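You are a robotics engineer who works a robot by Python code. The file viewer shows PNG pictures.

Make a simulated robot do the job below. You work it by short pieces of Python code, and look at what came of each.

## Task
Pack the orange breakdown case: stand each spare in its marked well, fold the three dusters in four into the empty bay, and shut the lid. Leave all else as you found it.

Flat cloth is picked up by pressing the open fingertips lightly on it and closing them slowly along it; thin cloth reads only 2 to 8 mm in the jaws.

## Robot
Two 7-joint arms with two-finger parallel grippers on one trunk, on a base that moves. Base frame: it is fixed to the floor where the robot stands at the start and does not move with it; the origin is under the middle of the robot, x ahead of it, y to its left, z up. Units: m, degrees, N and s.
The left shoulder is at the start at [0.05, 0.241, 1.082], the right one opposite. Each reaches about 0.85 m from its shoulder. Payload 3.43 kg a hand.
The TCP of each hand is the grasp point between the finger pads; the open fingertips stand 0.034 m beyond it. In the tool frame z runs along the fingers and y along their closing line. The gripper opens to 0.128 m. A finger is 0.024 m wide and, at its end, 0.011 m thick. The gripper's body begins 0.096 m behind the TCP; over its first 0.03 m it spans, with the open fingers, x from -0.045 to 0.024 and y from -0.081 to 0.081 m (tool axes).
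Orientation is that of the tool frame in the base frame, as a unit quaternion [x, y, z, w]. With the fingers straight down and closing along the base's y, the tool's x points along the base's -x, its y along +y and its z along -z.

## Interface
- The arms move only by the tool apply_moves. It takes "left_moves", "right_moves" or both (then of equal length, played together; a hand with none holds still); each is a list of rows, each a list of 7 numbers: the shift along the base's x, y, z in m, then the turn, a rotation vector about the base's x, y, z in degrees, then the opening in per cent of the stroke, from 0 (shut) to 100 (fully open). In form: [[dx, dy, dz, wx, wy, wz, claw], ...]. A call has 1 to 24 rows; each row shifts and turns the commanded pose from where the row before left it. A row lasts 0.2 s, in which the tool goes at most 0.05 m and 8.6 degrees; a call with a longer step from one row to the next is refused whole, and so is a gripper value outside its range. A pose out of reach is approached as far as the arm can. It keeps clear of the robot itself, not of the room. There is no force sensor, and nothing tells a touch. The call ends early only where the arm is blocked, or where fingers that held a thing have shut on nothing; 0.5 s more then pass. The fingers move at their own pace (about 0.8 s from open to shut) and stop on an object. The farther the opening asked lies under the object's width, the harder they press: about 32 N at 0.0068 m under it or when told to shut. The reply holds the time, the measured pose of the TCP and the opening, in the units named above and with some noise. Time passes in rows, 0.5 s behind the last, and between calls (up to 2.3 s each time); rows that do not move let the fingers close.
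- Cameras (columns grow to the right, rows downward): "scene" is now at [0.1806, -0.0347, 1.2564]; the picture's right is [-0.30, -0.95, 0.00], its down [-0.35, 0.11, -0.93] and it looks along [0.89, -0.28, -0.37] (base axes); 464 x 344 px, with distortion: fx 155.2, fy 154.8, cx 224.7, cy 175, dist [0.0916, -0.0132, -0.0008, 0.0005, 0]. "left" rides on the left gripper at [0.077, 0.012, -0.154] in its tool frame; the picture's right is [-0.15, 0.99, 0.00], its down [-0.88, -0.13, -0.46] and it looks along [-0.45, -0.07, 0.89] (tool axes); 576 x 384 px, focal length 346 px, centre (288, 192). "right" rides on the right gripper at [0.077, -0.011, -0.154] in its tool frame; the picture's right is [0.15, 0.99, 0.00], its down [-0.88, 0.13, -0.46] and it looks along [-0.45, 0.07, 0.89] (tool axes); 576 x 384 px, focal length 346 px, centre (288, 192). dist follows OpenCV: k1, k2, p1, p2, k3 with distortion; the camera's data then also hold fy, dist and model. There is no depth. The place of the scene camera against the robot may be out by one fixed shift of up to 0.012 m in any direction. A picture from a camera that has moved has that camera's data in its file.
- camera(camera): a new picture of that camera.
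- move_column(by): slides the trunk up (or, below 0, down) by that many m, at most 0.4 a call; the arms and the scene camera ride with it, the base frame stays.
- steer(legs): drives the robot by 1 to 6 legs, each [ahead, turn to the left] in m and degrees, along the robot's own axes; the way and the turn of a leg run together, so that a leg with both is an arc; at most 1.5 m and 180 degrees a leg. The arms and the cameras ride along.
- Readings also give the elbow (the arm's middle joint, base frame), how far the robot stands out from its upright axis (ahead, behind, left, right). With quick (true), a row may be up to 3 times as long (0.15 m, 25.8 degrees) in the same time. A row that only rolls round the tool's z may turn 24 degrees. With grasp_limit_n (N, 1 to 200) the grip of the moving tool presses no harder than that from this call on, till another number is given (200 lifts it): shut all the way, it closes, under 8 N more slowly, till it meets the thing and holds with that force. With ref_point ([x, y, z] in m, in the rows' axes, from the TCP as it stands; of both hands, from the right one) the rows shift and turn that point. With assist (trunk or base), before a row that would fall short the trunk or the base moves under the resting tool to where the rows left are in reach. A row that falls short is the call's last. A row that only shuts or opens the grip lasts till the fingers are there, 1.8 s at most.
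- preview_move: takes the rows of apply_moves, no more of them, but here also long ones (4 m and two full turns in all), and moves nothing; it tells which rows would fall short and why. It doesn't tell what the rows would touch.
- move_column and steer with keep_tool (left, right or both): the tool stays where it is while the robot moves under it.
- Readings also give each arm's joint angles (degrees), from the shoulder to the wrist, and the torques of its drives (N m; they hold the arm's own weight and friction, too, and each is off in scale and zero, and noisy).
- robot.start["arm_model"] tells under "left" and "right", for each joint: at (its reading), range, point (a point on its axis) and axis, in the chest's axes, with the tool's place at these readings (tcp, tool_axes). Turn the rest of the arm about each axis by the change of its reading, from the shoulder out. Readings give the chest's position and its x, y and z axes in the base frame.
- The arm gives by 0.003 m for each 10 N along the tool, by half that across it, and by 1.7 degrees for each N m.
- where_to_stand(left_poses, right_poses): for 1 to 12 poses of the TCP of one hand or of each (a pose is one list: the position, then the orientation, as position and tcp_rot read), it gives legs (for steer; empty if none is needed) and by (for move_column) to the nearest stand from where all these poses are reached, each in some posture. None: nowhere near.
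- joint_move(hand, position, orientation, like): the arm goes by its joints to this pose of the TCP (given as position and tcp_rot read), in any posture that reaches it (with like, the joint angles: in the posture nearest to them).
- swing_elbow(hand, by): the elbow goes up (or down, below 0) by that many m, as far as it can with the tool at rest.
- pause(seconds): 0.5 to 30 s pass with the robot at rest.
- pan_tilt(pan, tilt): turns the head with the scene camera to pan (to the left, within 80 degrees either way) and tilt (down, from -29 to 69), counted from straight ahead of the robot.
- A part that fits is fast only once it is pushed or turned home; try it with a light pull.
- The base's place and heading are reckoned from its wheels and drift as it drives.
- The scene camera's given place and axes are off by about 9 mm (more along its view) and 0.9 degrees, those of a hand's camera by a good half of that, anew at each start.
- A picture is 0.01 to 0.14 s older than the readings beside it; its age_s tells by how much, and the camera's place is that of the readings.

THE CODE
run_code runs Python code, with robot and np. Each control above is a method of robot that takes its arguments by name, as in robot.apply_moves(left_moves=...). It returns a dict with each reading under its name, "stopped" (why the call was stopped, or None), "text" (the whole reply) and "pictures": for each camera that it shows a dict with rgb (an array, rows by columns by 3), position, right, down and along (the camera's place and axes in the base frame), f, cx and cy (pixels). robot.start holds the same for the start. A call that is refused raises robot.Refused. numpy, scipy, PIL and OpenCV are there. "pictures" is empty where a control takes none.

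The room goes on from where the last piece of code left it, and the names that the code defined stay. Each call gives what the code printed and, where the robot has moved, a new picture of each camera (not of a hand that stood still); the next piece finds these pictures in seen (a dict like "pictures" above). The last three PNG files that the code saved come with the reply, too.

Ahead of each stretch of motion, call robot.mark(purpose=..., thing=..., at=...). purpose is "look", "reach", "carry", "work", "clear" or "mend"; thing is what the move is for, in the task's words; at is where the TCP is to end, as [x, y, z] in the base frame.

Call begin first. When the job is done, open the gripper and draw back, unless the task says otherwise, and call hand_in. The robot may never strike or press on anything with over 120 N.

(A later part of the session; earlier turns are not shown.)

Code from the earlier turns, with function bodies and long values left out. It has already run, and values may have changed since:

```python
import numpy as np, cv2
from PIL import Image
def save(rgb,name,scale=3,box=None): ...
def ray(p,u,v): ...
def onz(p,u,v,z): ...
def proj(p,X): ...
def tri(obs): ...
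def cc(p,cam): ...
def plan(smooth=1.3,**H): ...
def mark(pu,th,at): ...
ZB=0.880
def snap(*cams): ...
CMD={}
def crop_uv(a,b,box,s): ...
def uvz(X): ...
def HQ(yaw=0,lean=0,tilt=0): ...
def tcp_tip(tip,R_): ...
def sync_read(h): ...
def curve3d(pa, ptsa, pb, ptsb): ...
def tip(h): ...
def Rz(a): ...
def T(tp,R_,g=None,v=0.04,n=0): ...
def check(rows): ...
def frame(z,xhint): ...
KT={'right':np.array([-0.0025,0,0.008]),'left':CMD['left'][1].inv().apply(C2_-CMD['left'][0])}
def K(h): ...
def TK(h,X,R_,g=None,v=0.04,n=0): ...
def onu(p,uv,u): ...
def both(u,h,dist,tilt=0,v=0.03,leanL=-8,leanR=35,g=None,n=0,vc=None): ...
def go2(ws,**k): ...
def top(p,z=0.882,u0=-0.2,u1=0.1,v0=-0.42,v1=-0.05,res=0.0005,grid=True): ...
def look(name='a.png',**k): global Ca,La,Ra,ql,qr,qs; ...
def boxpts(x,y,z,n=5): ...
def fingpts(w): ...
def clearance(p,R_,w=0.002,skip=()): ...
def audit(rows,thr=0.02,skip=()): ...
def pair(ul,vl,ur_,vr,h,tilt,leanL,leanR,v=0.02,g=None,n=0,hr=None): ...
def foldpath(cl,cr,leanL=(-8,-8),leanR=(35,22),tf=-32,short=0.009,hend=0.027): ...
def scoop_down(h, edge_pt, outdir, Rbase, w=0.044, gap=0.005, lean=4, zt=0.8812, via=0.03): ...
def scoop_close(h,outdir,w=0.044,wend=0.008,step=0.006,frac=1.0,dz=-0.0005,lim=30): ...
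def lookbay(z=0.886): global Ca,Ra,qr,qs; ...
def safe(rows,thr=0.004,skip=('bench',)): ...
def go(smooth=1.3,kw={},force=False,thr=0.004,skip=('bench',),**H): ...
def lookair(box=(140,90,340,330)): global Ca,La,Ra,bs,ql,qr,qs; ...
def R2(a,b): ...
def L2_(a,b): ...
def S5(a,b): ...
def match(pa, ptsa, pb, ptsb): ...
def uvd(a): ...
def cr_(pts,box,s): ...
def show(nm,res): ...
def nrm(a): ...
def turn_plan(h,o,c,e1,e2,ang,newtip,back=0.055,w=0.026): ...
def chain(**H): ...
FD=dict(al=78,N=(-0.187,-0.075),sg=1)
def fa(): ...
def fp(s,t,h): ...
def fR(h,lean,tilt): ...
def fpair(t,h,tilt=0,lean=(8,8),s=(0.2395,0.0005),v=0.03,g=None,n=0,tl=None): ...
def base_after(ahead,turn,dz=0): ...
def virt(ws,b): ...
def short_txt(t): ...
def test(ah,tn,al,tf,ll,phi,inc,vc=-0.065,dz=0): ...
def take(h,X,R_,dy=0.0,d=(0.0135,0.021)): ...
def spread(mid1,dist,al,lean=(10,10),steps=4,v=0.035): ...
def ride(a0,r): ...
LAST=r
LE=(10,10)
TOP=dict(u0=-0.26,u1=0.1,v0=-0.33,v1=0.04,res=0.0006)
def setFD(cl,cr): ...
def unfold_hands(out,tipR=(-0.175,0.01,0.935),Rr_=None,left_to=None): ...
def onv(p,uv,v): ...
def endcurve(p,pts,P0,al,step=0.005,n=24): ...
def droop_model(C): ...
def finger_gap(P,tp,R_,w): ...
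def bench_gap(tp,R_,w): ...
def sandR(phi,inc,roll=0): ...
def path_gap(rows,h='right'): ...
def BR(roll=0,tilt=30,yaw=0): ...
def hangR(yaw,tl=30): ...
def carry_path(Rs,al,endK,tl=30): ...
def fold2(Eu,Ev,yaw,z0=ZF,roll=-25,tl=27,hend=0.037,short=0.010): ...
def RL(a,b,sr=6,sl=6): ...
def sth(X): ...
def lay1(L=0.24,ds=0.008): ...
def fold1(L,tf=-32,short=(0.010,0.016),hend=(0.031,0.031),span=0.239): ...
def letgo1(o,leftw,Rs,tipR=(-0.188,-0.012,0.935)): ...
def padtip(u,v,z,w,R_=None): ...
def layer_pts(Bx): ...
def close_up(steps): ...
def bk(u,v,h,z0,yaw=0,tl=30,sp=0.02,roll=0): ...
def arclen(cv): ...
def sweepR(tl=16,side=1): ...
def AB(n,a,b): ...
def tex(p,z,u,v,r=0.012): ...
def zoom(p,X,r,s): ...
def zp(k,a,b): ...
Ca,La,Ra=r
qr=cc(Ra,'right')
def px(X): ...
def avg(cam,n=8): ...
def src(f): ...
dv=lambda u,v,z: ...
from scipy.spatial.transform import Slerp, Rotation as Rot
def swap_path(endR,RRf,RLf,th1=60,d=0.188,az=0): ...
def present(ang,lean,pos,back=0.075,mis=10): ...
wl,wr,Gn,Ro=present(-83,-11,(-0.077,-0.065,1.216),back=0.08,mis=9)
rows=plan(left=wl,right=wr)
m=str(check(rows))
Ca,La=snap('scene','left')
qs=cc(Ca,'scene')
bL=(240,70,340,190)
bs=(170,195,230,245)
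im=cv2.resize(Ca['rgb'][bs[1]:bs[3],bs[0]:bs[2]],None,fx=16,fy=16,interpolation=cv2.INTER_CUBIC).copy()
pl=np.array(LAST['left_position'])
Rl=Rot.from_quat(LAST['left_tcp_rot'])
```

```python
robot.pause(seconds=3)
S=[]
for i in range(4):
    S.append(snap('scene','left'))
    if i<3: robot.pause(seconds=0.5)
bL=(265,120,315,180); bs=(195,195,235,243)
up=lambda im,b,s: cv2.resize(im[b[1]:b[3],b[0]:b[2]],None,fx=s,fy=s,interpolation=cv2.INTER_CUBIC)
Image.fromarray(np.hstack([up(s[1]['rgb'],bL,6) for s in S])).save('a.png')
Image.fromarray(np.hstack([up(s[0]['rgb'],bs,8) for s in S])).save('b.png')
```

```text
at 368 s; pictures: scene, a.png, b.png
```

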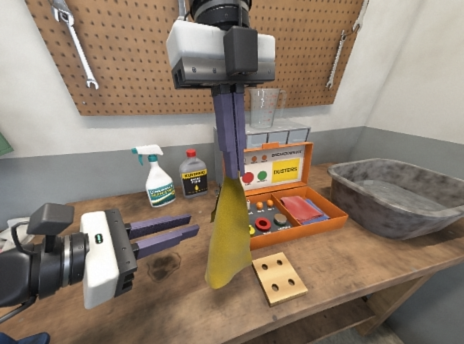

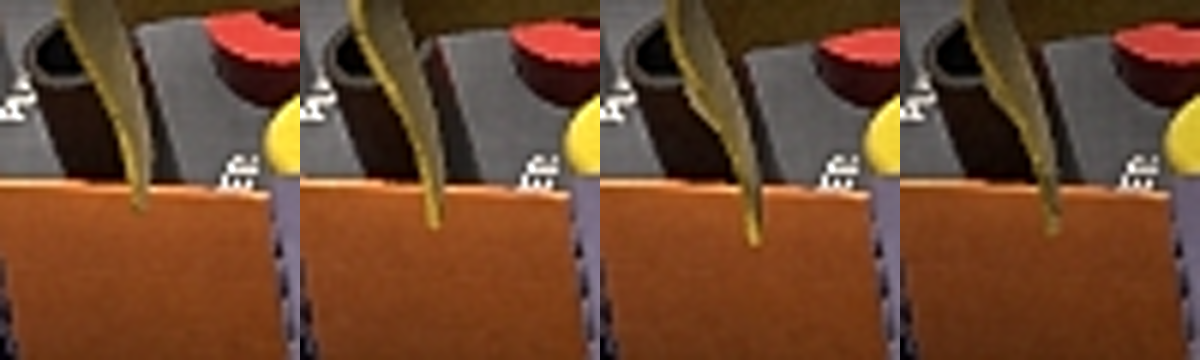

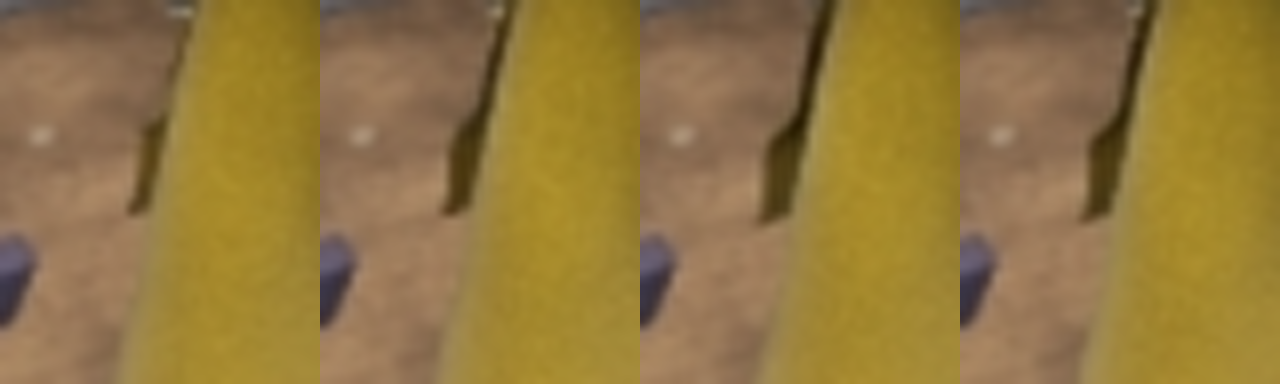

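```python
ql=cc(S[3][1],'left'); qs=cc(S[3][0],'scene')
Xg,res=tri([(ql,*crop_uv(145,230,bL,6)),(qs,*crop_uv(123,220,bs,8))]); print(np.round(uvz(Xg),4),np.round(res,4), np.linalg.norm(Xg-K('right')))
print(np.round(Ro.inv().apply(Xg-tip('left')),4))
Xk,res=tri([(ql,*crop_uv(105,110,bL,6)),(qs,*crop_uv(130,143,bs,8))]); print(np.round(Ro.inv().apply(Xk-Xg),4),np.round(res,4))
rows=plan(left=[T(Xg+Ro.apply([0.0135,0,0.021]),Ro,v=.02)]); print(check(rows)); audit(rows,thr=0.05)
```

```text
[ 0.0044 -0.0992  1.0368] [0.001 0.001] 0.224679092554576
[-0.0108 -0.0011  0.0574]
[ 0.0213 -0.0052 -0.0027] [0.0038 0.0038]
every row is in reach
left 6 {}
at 368 s; pictures: scene
```

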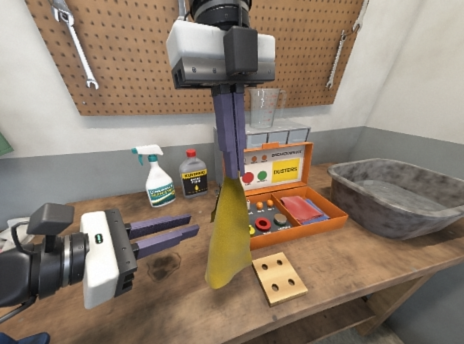

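```python
mark('reach','yellow duster free corner',Xg+Ro.apply([0.0135,0,-0.013]))
take('left',Xg,Ro,dy=-0.002)
print(KT)
```

```text
left t 369.7 N 6 [0.6519 0.2068 1.0558] err [-0.1  0.9  1.6] w 0.0258 q [85.6, 57.1, -96.2, 128.6, -149.5, 24.5, 48.9] cz 1.1912
left t 370.4 N 1 [0.6519 0.2068 1.0558] err [-0.1  0.9  1.6] w 0.0019 q [85.6, 57.1, -96.2, 128.7, -149.5, 24.5, 48.9] cz 1.1912
{'right': array([-0.0135,  0.    ,  0.013 ]), 'left': array([-0.0135,  0.    ,  0.013 ])}
at 370 s; pictures: scene, left
```

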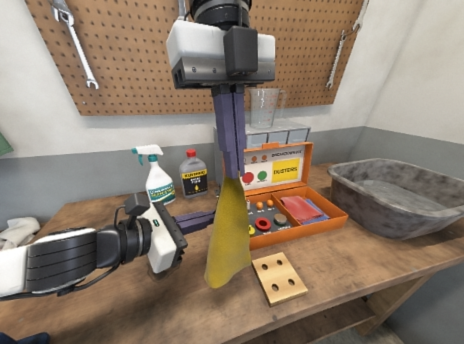

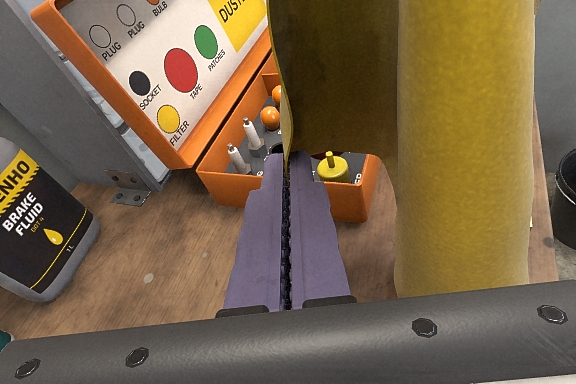

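```python
FD.update(sg=1,al=49,N=(-0.181,-0.063))
for s,t in ((0,0),(0.06,0),(-0.06,0),(0.06,0.24),(-0.06,0.24),(0.12,0.053)): print(s,t,np.round(uvz(fp(s,t,0)),3))
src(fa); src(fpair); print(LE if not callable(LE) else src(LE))
wl,wr=spread(fp(0.12,0.053,0.285),0.235,49)
for a,b in zip(wl,wr):
    kl=a['p']+a['R'].apply(KT['left']); kr=b['p']+b['R'].apply(KT['right'])
    print(np.round(uvz(kl),3),np.round(uvz(kr),3),round(np.linalg.norm(kl-kr),4),np.round(uvd(a['R'].apply([0,0,1])),2),np.round(uvd(b['R'].apply([0,0,1])),2))
rows=plan(left=wl,right=wr); print(check(rows)); audit(rows,thr=0.04)
ws=lay1(0.2395)
for a,b in ws:
    kl=a['p']+a['R'].apply(KT['left']); kr=b['p']+b['R'].apply(KT['right'])
    print(np.round(uvz(kl),3),np.round(uvz(kr),3),round(np.linalg.norm(kl-kr),4),np.round(uvd(a['R'].apply([0,0,1])),2),np.round(uvd(b['R'].apply([0,0,1])),2))
```

```text
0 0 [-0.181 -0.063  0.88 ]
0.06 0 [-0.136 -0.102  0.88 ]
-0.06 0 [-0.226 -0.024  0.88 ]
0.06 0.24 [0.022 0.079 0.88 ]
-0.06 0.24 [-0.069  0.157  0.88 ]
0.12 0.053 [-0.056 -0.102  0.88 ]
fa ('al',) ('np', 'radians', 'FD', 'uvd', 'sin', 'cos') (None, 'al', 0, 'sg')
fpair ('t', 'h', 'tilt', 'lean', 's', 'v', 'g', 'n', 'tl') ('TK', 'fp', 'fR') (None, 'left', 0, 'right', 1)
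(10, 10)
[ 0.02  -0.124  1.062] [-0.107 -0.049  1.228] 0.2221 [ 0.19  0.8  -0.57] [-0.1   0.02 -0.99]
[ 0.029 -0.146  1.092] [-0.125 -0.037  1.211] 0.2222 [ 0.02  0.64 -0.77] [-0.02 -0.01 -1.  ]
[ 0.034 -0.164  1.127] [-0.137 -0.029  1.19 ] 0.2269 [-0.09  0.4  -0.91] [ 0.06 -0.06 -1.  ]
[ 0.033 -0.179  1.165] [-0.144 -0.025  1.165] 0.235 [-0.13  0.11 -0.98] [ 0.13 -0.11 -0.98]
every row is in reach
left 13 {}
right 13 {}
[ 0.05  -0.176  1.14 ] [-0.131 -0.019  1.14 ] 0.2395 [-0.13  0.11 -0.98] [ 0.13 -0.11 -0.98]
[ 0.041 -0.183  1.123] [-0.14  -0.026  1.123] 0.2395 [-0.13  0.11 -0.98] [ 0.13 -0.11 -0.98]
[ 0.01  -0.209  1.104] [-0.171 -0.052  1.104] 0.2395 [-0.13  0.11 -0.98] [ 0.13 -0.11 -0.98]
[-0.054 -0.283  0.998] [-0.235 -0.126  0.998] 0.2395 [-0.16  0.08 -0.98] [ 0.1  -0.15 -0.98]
at 371 s; pictures: scene
```

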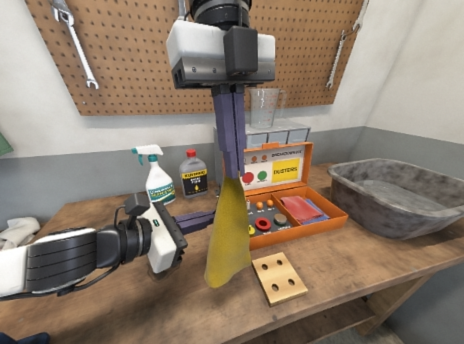

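```python
mark('work','yellow duster: spread',wl[-1]['p'])
go(left=wl,right=wr)
lookair((60,110,300,330))
```

```text
left t 373.8 N 13 [0.6808 0.27   1.1822] err [-0.5  1.   2.1] w 0.0019 q [124.6, 22.4, -105.4, 69.9, -49.6, 97.9, -78.6] cz 1.1909
right t 373.8 N 13 [0.509  0.1461 1.1796] err [ 1.3  0.4 -0.5] w 0.0019 q [148.9, 26.5, -115.9, 107.1, -41.1, 74.0, 11.7] cz 1.1909
at 374 s; pictures: scene, right, left, a.png, b.png, c.png
```

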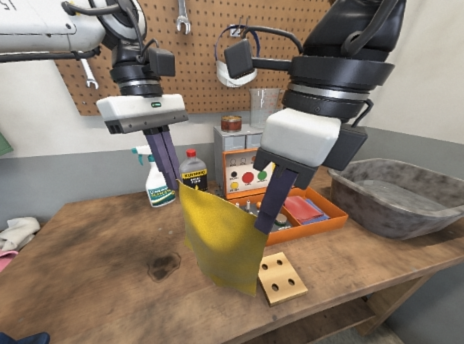

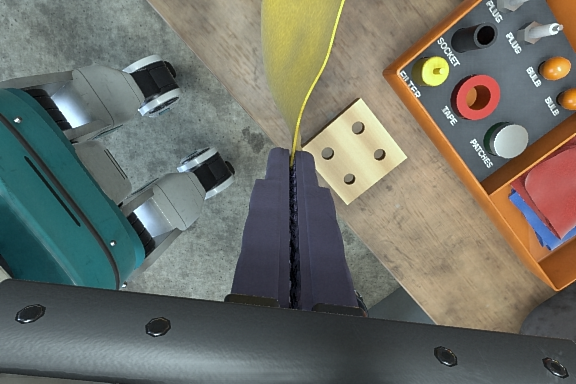

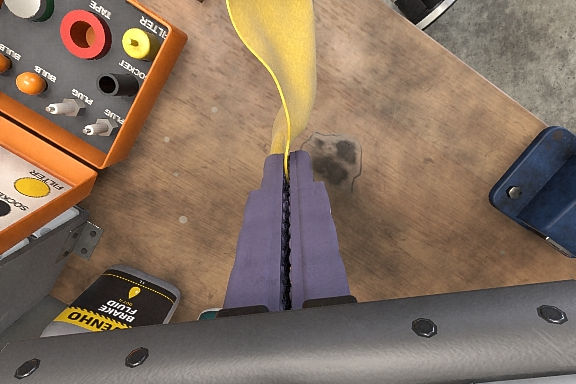

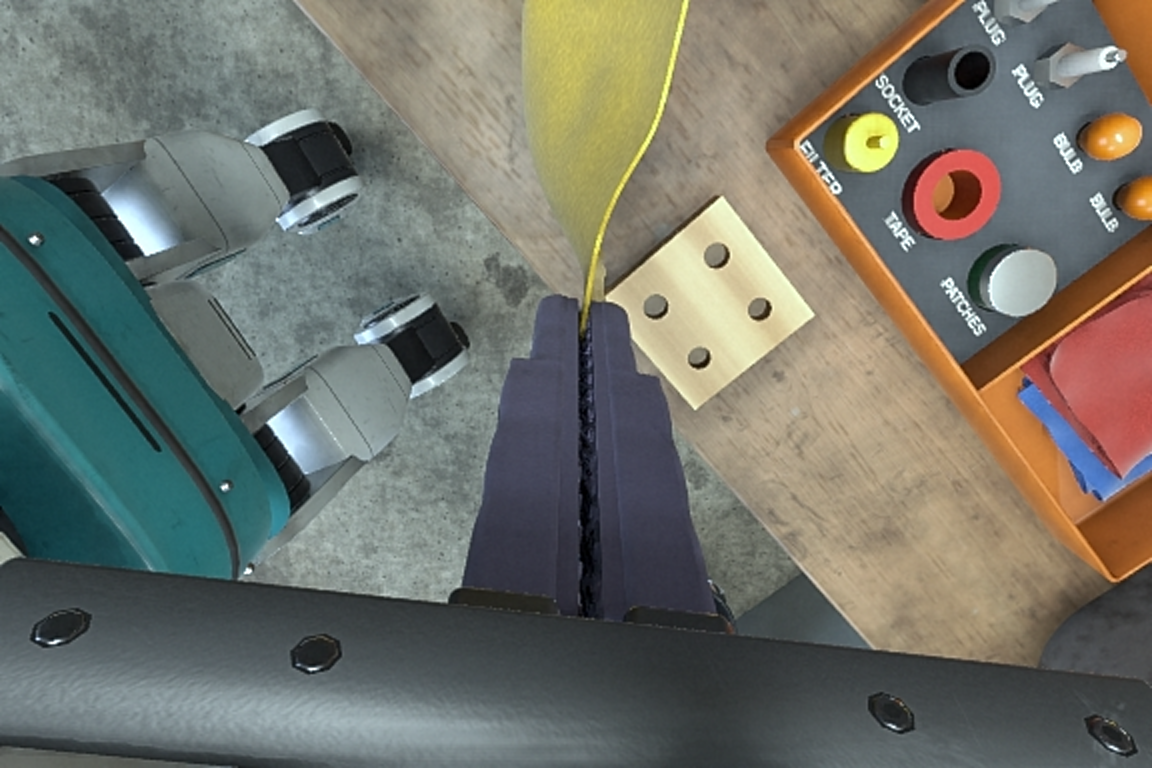

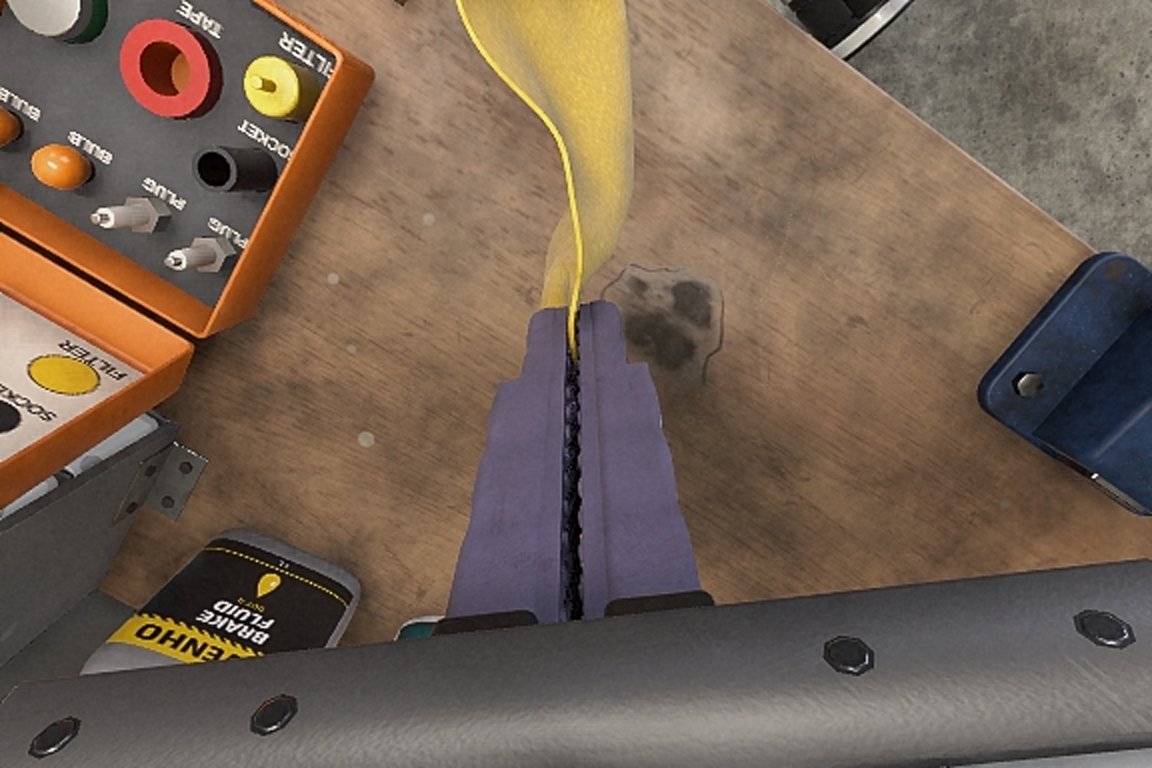

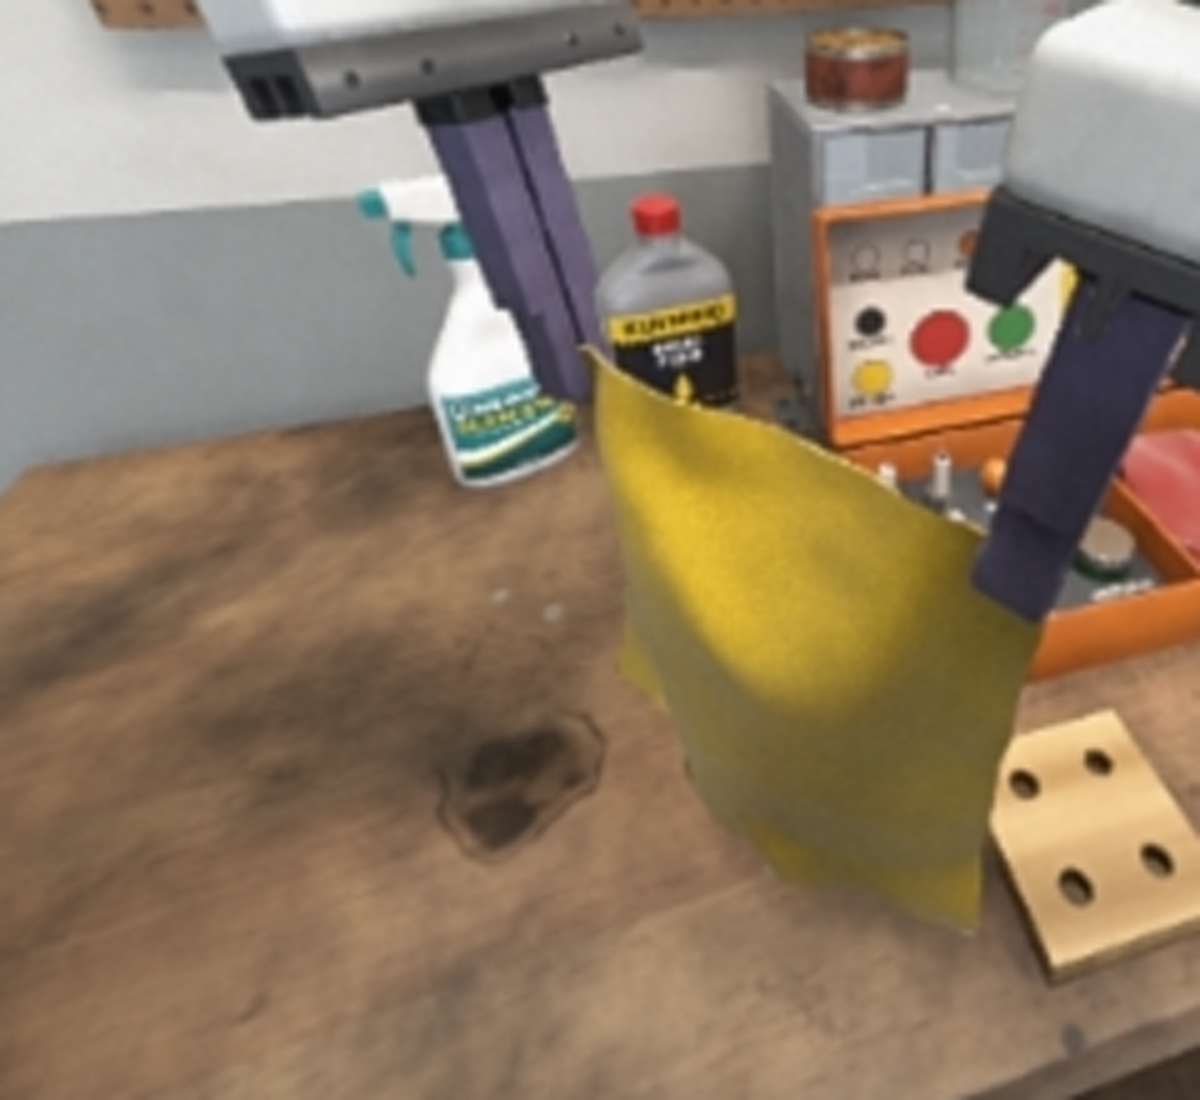

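```python
kl,kr=K('left'),K('right'); ex=nrm(kr-kl); ey=np.cross([0,0,1],ex)
loc=lambda X: np.round([(X-kl)@ex,(X-kl)@ey,X[2]],4)
bs=(60,110,300,330)
sp=cr_([(583,346),(600,358),(640,385),(700,408),(770,425),(850,462),(920,503),(980,535)],bs,5)
pa=[(a/2,b/2) for a,b in ((573,320),(581,260),(570,180),(548,120),(495,68),(462,0))]
Cl=curve3d(ql,pa,qs,sp)
pa=[(a/2,b/2) for a,b in ((584,325),(595,260),(620,190),(655,125),(672,65),(686,0))]
Cr=curve3d(qr,pa,qs,sp)
P=np.array([loc(c[0]) for c in Cl+Cr[::-1]]); print(P, [round(c[1],4) for c in Cl+Cr[::-1]])
for px_ in ((975,935),(618,672),(790,885)):
    o,d=ray(qs,*crop_uv(*px_,bs,5))
    print([loc(o+d*(z-o[2])/d[2]) for z in (0.915,0.925)])
```

```text
[[ 0.0291 -0.0015  1.1726]
 [ 0.0442 -0.0058  1.1738]
 [ 0.0636 -0.0058  1.1689]
 [ 0.0786 -0.0023  1.1658]
 [ 0.0936  0.0096  1.1568]
 [ 0.1107  0.0153  1.1547]
 [ 0.1258  0.0179  1.1512]
 [ 0.1408  0.017   1.1513]
 [ 0.1556  0.0151  1.1514]
 [ 0.1732  0.0083  1.1553]
 [ 0.1921  0.0043  1.1566]
 [ 0.2079  0.0025  1.1584]] [0.0, 0.0, 0.0, 0.0001, 0.0, 0.0, 0.0, 0.0001, 0.0002, 0.0001, 0.0001, 0.0023]
[array([0.2209, 0.0086, 0.915 ]), array([0.2219, 0.0041, 0.925 ])]
[array([-0.0173,  0.0145,  0.915 ]), array([-0.0107,  0.0099,  0.925 ])]
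[array([ 0.1385, -0.0218,  0.915 ]), array([ 0.1415, -0.0255,  0.925 ])]
at 374 s; pictures: none, as the robot has not moved
```

```python
A_,pL=avg('left',4); B_,pR=avg('right',4)
ql=cc(pL,'left'); qr=cc(pR,'right')
b1=(265,130,315,205)
Image.fromarray(np.hstack([up(A_,b1,11),up(B_,b1,11)])).save('a.png')
for h,q,col in (('left',ql,286),('right',qr,292)):
    p=np.array(LAST[h+'_position']); R_=Rot.from_quat(LAST[h+'_tcp_rot'])
    for zz in (0.034,0.026,0.021,0.016,0.011,0.006):
        a=np.array(proj(q,p+R_.apply([0.0105,0,zz]))).ravel()[:2]; print(h,zz,np.round((a+0.5-b1[:2])*11))
```

```text
left 0.034 [257. 287.]
left 0.026 [257. 343.]
left 0.021 [256. 380.]
left 0.016 [256. 419.]
left 0.011 [256. 460.]
left 0.006 [256. 502.]
right 0.034 [241. 255.]
right 0.026 [240. 312.]
right 0.021 [239. 349.]
right 0.016 [239. 389.]
right 0.011 [238. 431.]
right 0.006 [237. 474.]
at 375 s; pictures: a.png
```

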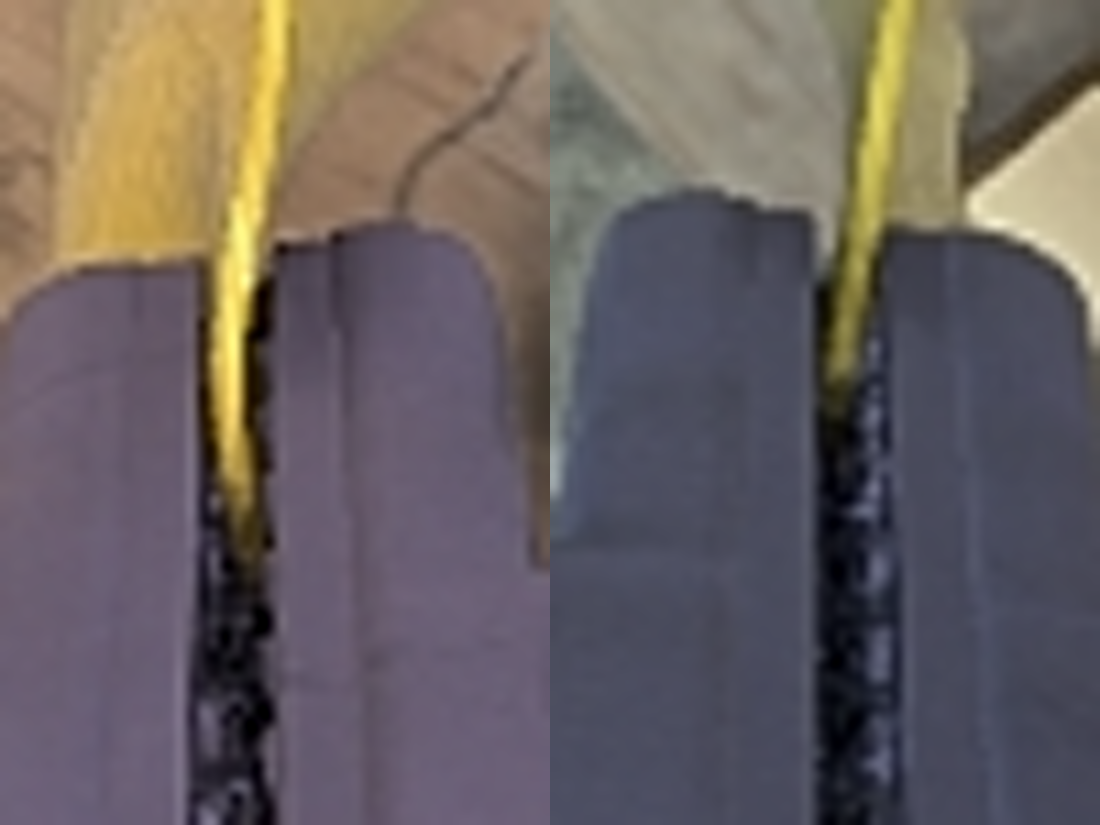

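```python
KT['left']=np.array([-0.0135,0,0.010]); KT['right']=np.array([-0.0135,0,0.017])
ws=lay1(0.2415)
rows=plan(left=[w[0] for w in ws],right=[w[1] for w in ws]); m=str(check(rows)); print(m); audit(rows,thr=0.04)
if 'every row' in m:
    mark('work','yellow duster: lay the lower half',ws[-1][0]['p'])
    go2(ws)
    look(**TOP)
```

```text
every row is in reach
left 15 {}
right 15 {}
left t 378.6 N 15 [0.6051 0.3823 1.0116] err [-0.4  1.   1.4] w 0.0019 q [118.5, 48.9, -114.8, 113.6, -63.7, 79.2, -68.2] cz 1.1917
right t 378.6 N 15 [0.4278 0.2535 1.0159] err [ 1.1 -0.2 -1.2] w 0.0019 q [146.3, 6.1, -119.4, 130.7, -51.9, 36.8, 41.4] cz 1.1917
at 379 s; pictures: scene, right, left, a.png
```

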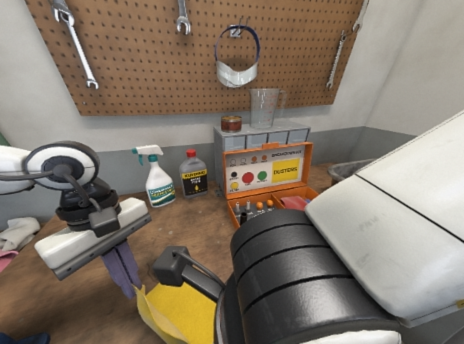

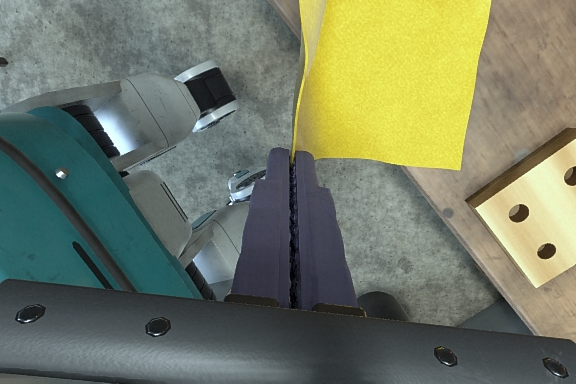

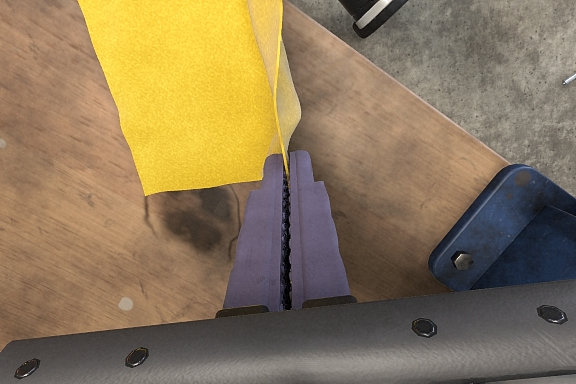

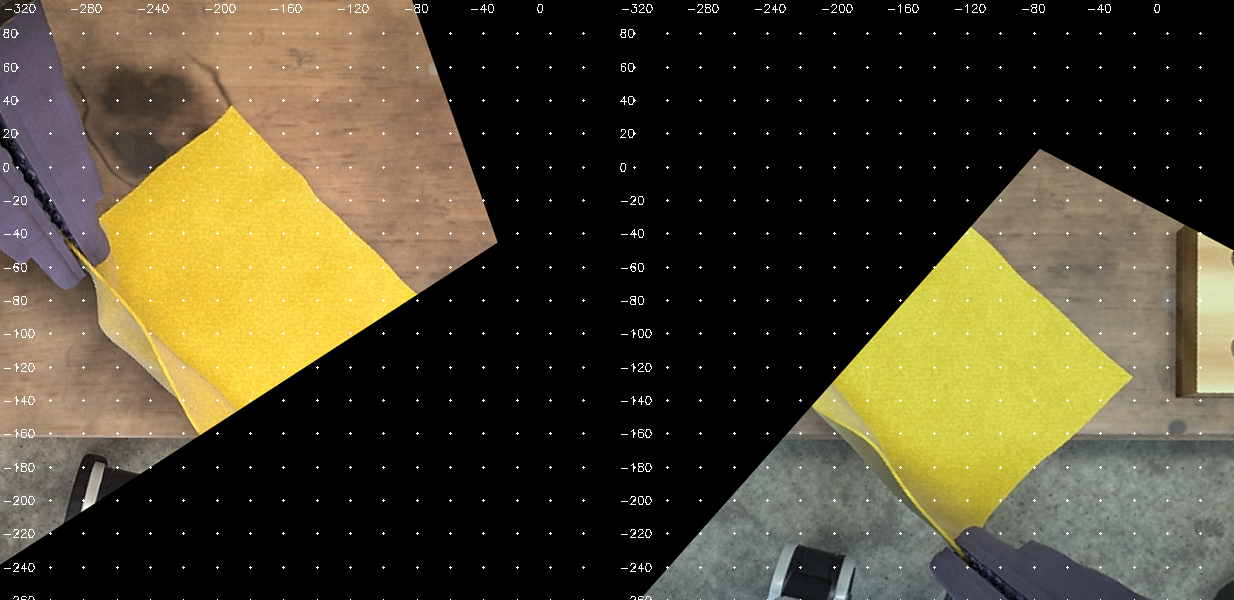

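```python
cl=uvz(onz(ql,146,195,ZB+0.001))[:2]; cr=uvz(onz(qr,461,170,ZB+0.001))[:2]
print(cl,cr); L=setFD(cl,cr); print(L,FD)
def st(X):
    a=np.radians(FD['al']); d=uvz(X)[:2]-np.array(FD['N']); return np.round([d@[np.sin(a),-np.cos(a)],d@[np.cos(a),np.sin(a)],X[2]-ZB],4)
print(st(K('left')),st(K('right')))
kl=fp(0.2385,-0.094,0.124); kr=fp(-0.001,-0.124,0.124); print(np.linalg.norm(kl-kr))
Rl2=Rz(2)*CMD['left'][1]; Rr2=Rz(2)*CMD['right'][1]
wl=[TK('left',kl,Rl2,v=.012)]; wr=[TK('right',kr,Rr2,v=.012)]
rows=plan(left=wl,right=wr); print(check(rows)); audit(rows,thr=0.05)
```

```text
[ 0.0363 -0.192 ] [-0.1254 -0.0194]
0.23651689546809687 {'al': np.float64(43.14222147309835), 'N': (np.float64(-0.16919516690974085), np.float64(-0.060432243348008605)), 'sg': 1}
[ 0.2423 -0.0683  0.118 ] [ 0.002 -0.093  0.118]
0.24137160147788717
every row is in reach
left 4 {}
right 4 {}
at 379 s; pictures: scene
```

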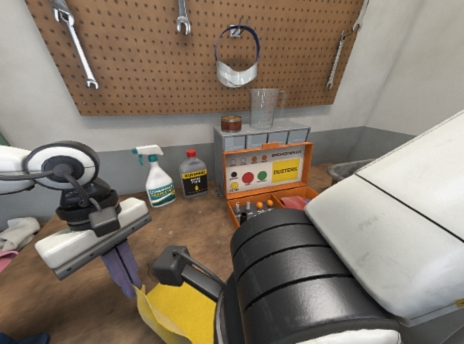

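```python
mark('work','yellow duster: lay the lower half',wl[-1]['p'])
go(left=wl,right=wr)
look(**TOP)
```

```text
left t 380.5 N 4 [0.5863 0.3987 1.0182] err [0.3 0.9 2. ] w 0.0019 q [121.6, 52.8, -116.1, 118.9, -63.3, 79.4, -65.1] cz 1.1921
right t 380.5 N 4 [0.4057 0.2757 1.0217] err [ 1.9  0.3 -1.4] w 0.0019 q [148.4, 3.4, -114.7, 131.9, -50.1, 36.4, 44.4] cz 1.1921
at 381 s; pictures: scene, right, left, a.png
```

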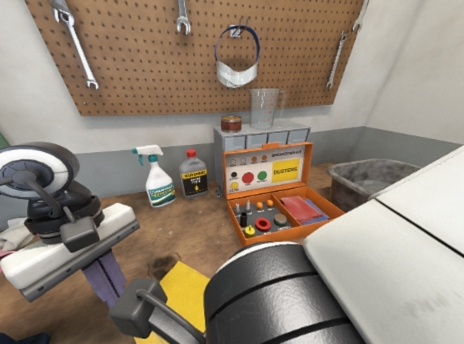

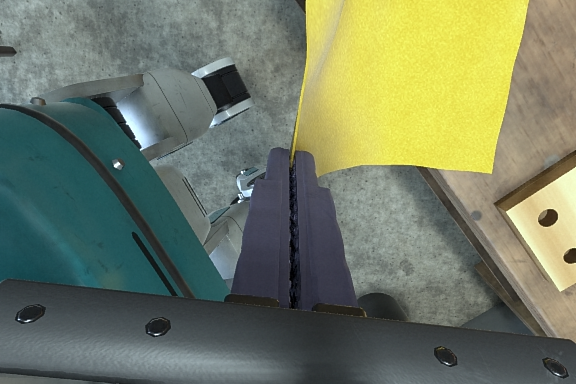

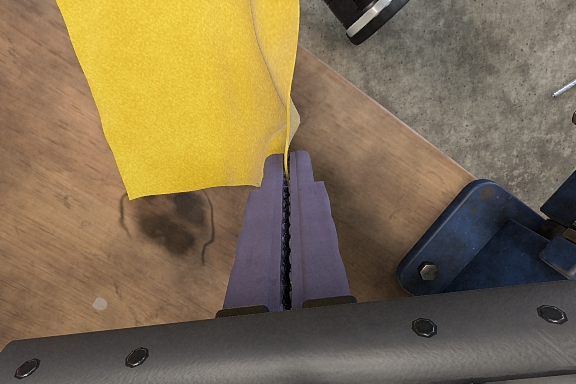

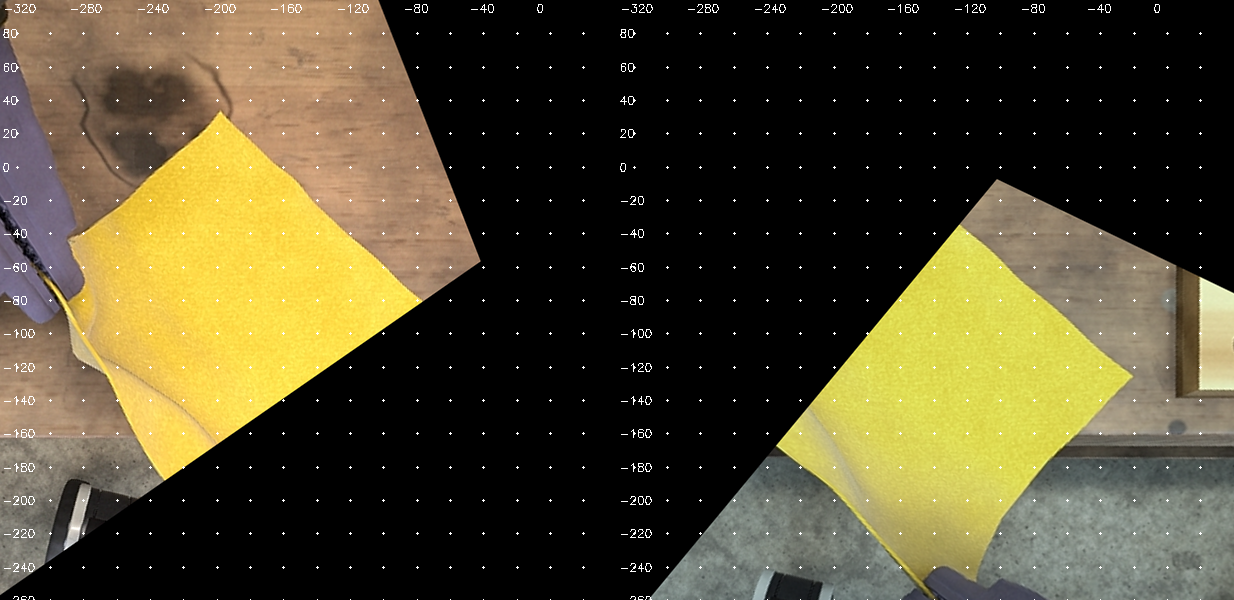

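```python
kl=fp(0.2285,-0.104,0.125); kr=fp(-0.009,-0.144,0.125); print(np.linalg.norm(kl-kr),np.round(uvz(kr),3))
wl=[TK('left',kl,Rz(2)*Rl2,v=.01)]; wr=[TK('right',kr,Rz(2)*Rr2,v=.01)]
rows=plan(left=wl,right=wr); m=str(check(rows)); print(m); audit(rows,thr=0.05)
if 'every row' in m:
    go(left=wl,right=wr)
    look(**TOP)
```

```text
0.24084486708252678 [-0.28  -0.152  1.005]
right hand would fall short: row 2, 3 (row 2: the arm would meet the robot's body; short by 0.008 m and 1.0 degrees; no clear posture reaches the last pose from here; it does with the base -0.1 m ahead and 0.0 to the left; it does with the tool turned by [12.0, 9.0, 3.0] degrees about the base axes; with assist the robot looks for a place from which the rows are in reach)
left 4 {}
right 4 {}
at 381 s; pictures: scene
```

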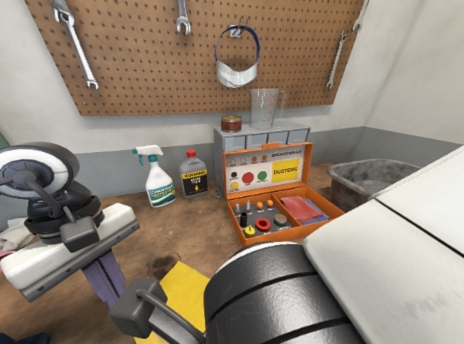

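```python
a=np.radians(FD['al']); es=dv(np.sin(a),-np.cos(a),0); et=dv(np.cos(a),np.sin(a),0)
Rt=Rot.from_rotvec(np.radians(9)*np.cross([0,0,-1],-et))
print(np.round(Rt.apply([0,0,-1])@et,3))
kl=fp(0.2305,-0.097,0.131); kr=fp(-0.008,-0.130,0.138); print(np.linalg.norm(kl-kr),np.round(uvz(kr),3))
wl=[TK('left',kl,Rt*Rz(1)*Rl2,v=.01,n=4)]; wr=[TK('right',kr,Rt*Rz(1)*Rr2,v=.01)]
rows=plan(left=wl,right=wr); m=str(check(rows)); print(m); audit(rows,thr=0.05)
if 'every row' in m:
    go(left=wl,right=wr)
    look(**TOP)
```

```text
-0.156
0.2408739296810678 [-0.27  -0.143  1.018]
every row is in reach
left 6 {}
right 6 {}
left t 382.0 N 6 [0.58   0.393  1.0251] err [ 0.6 -0.2  2.1] w 0.0019 q [120.2, 45.6, -115.7, 112.3, -57.1, 85.6, -63.7] cz 1.1921
right t 382.0 N 6 [0.3981 0.2734 1.036 ] err [ 1.7  0.2 -0.6] w 0.0019 q [141.2, 12.5, -113.4, 131.5, -46.4, 40.4, 36.3] cz 1.1921
at 382 s; pictures: scene, right, left, a.png
```

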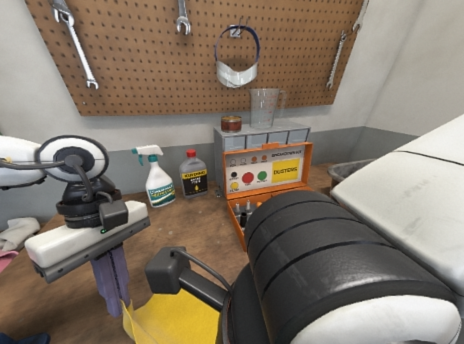

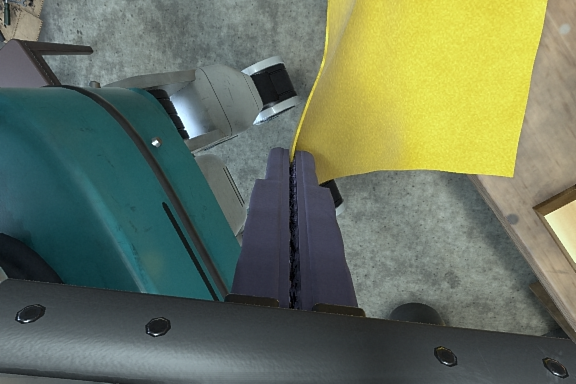

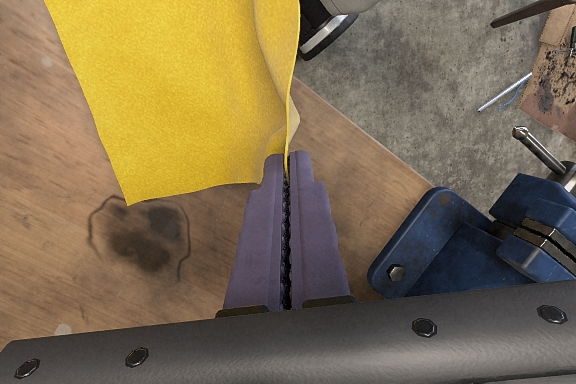

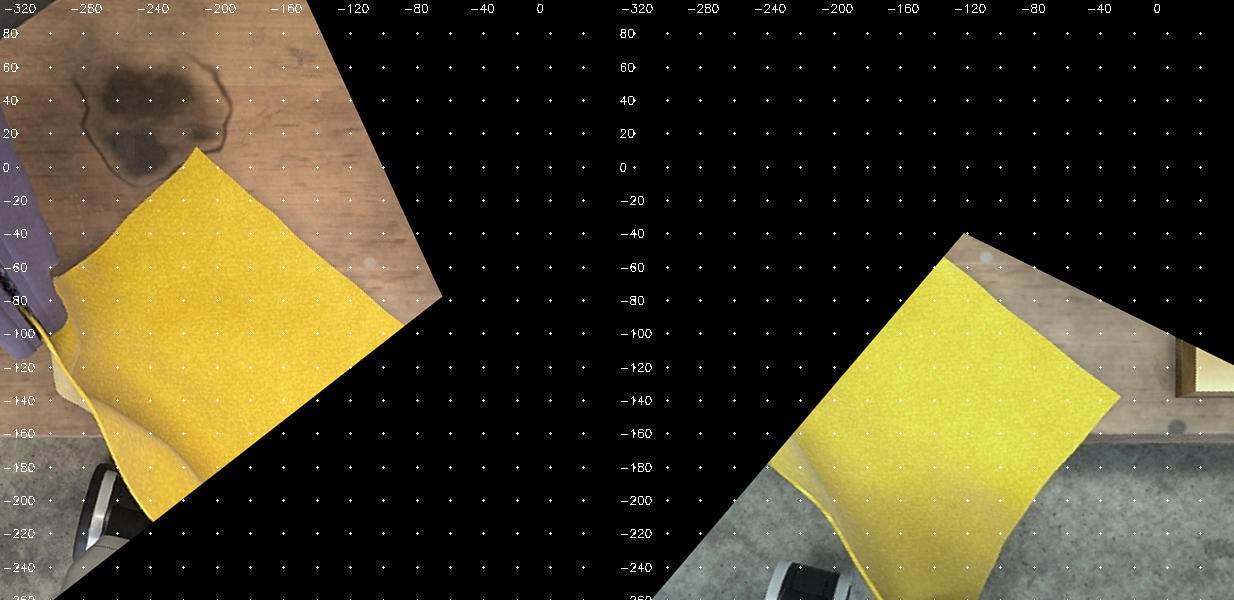

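```python
cl=uvz(onz(ql,127.5,205,ZB+0.001))[:2]; cr=uvz(onz(qr,513,177,ZB+0.001))[:2]
print(cl,cr); L=setFD(cl,cr); print(L,FD)
print(st(K('left')),st(K('right')))
ws,o=fold1(L,short=(0.016,0.013),hend=(0.0335,0.028),span=0.24)
for a,b in ws:
    kl=a['p']+a['R'].apply(KT['left']); kr=b['p']+b['R'].apply(KT['right'])
    print(st(kl),st(kr),round(np.linalg.norm(kl-kr),4),np.round(uvd(a['R'].apply([0,0,1])),2),np.round(uvd(b['R'].apply([0,0,1])),2),st(a['p']+a['R'].apply([0,0,.034])),st(b['p']+b['R'].apply([0,0,.034])))
print('o',[ (st(w['p']+w['R'].apply([0,0,.034])),w['g']) for w in (o if isinstance(o[0],dict) else o[0])])
rows=plan(left=[w[0] for w in ws],right=[w[1] for w in ws]); m=str(check(rows)); print(m); audit(rows,thr=0.04)
```

```text
[ 0.0119 -0.2124] [-0.1372 -0.027 ]
0.23796223128885946 {'al': np.float64(38.81535466666944), 'N': (np.float64(-0.18398577604717747), np.float64(-0.06462836762292717)), 'sg': 1}
[ 0.2432 -0.0652  0.131 ] [ 0.0078 -0.1161  0.138 ]
[ 0.239  -0.0529  0.1124] [-0.001  -0.0525  0.1115] 0.24 [-0.17  0.08 -0.98] [ 0.04 -0.19 -0.98] [ 0.2215 -0.0547  0.0912] [ 0.0152 -0.0537  0.0972]
[ 0.239  -0.008   0.0952] [-0.001  -0.0065  0.0925] 0.24 [-0.32 -0.03 -0.95] [-0.1  -0.31 -0.95] [ 0.2215 -0.0139  0.0748] [ 0.0152 -0.0105  0.0787]
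[0.239  0.0269 0.0621] [-0.001   0.0295  0.0574] 0.2401 [-0.46 -0.15 -0.88] [-0.24 -0.42 -0.88] [0.2215 0.0172 0.0432] [0.0152 0.0229 0.0446]
[0.239  0.044  0.0335] [-0.001  0.047  0.028] 0.2401 [-0.52 -0.19 -0.84] [-0.3  -0.46 -0.84] [0.2215 0.0327 0.0154] [0.0152 0.0394 0.0158]
o [(array([0.2215, 0.0557, 0.0409]), None), (array([0.0152, 0.062 , 0.0414]), None)]
every row is in reach
left 13 {'bench': (0.0073, 12)}
right 13 {'bench': (0.0077, 12), 'block': (0.024, 12)}
at 382 s; pictures: scene
```

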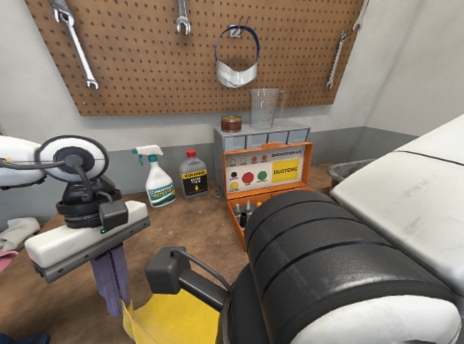

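```python
mark('work','yellow duster: first fold',ws[-1][0]['p'])
go2(ws)
look(**TOP)
Image.fromarray(np.hstack([La['rgb'],Ra['rgb']])).resize((1728,576)).save('b.png')
```

```text
left t 385.2 N 13 [0.6584 0.3108 0.9251] err [-0.   0.7  1.3] w 0.0019 q [96.9, 13.7, -119.1, 60.1, -51.4, 98.1, -73.7] cz 1.1909
right t 385.2 N 13 [0.5124 0.1505 0.9227] err [ 1.9  0.8 -1.5] w 0.0019 q [104.7, 29.8, -122.7, 99.0, -42.5, 58.9, -16.8] cz 1.1909
at 385 s; pictures: scene, right, left, a.png, b.png
```

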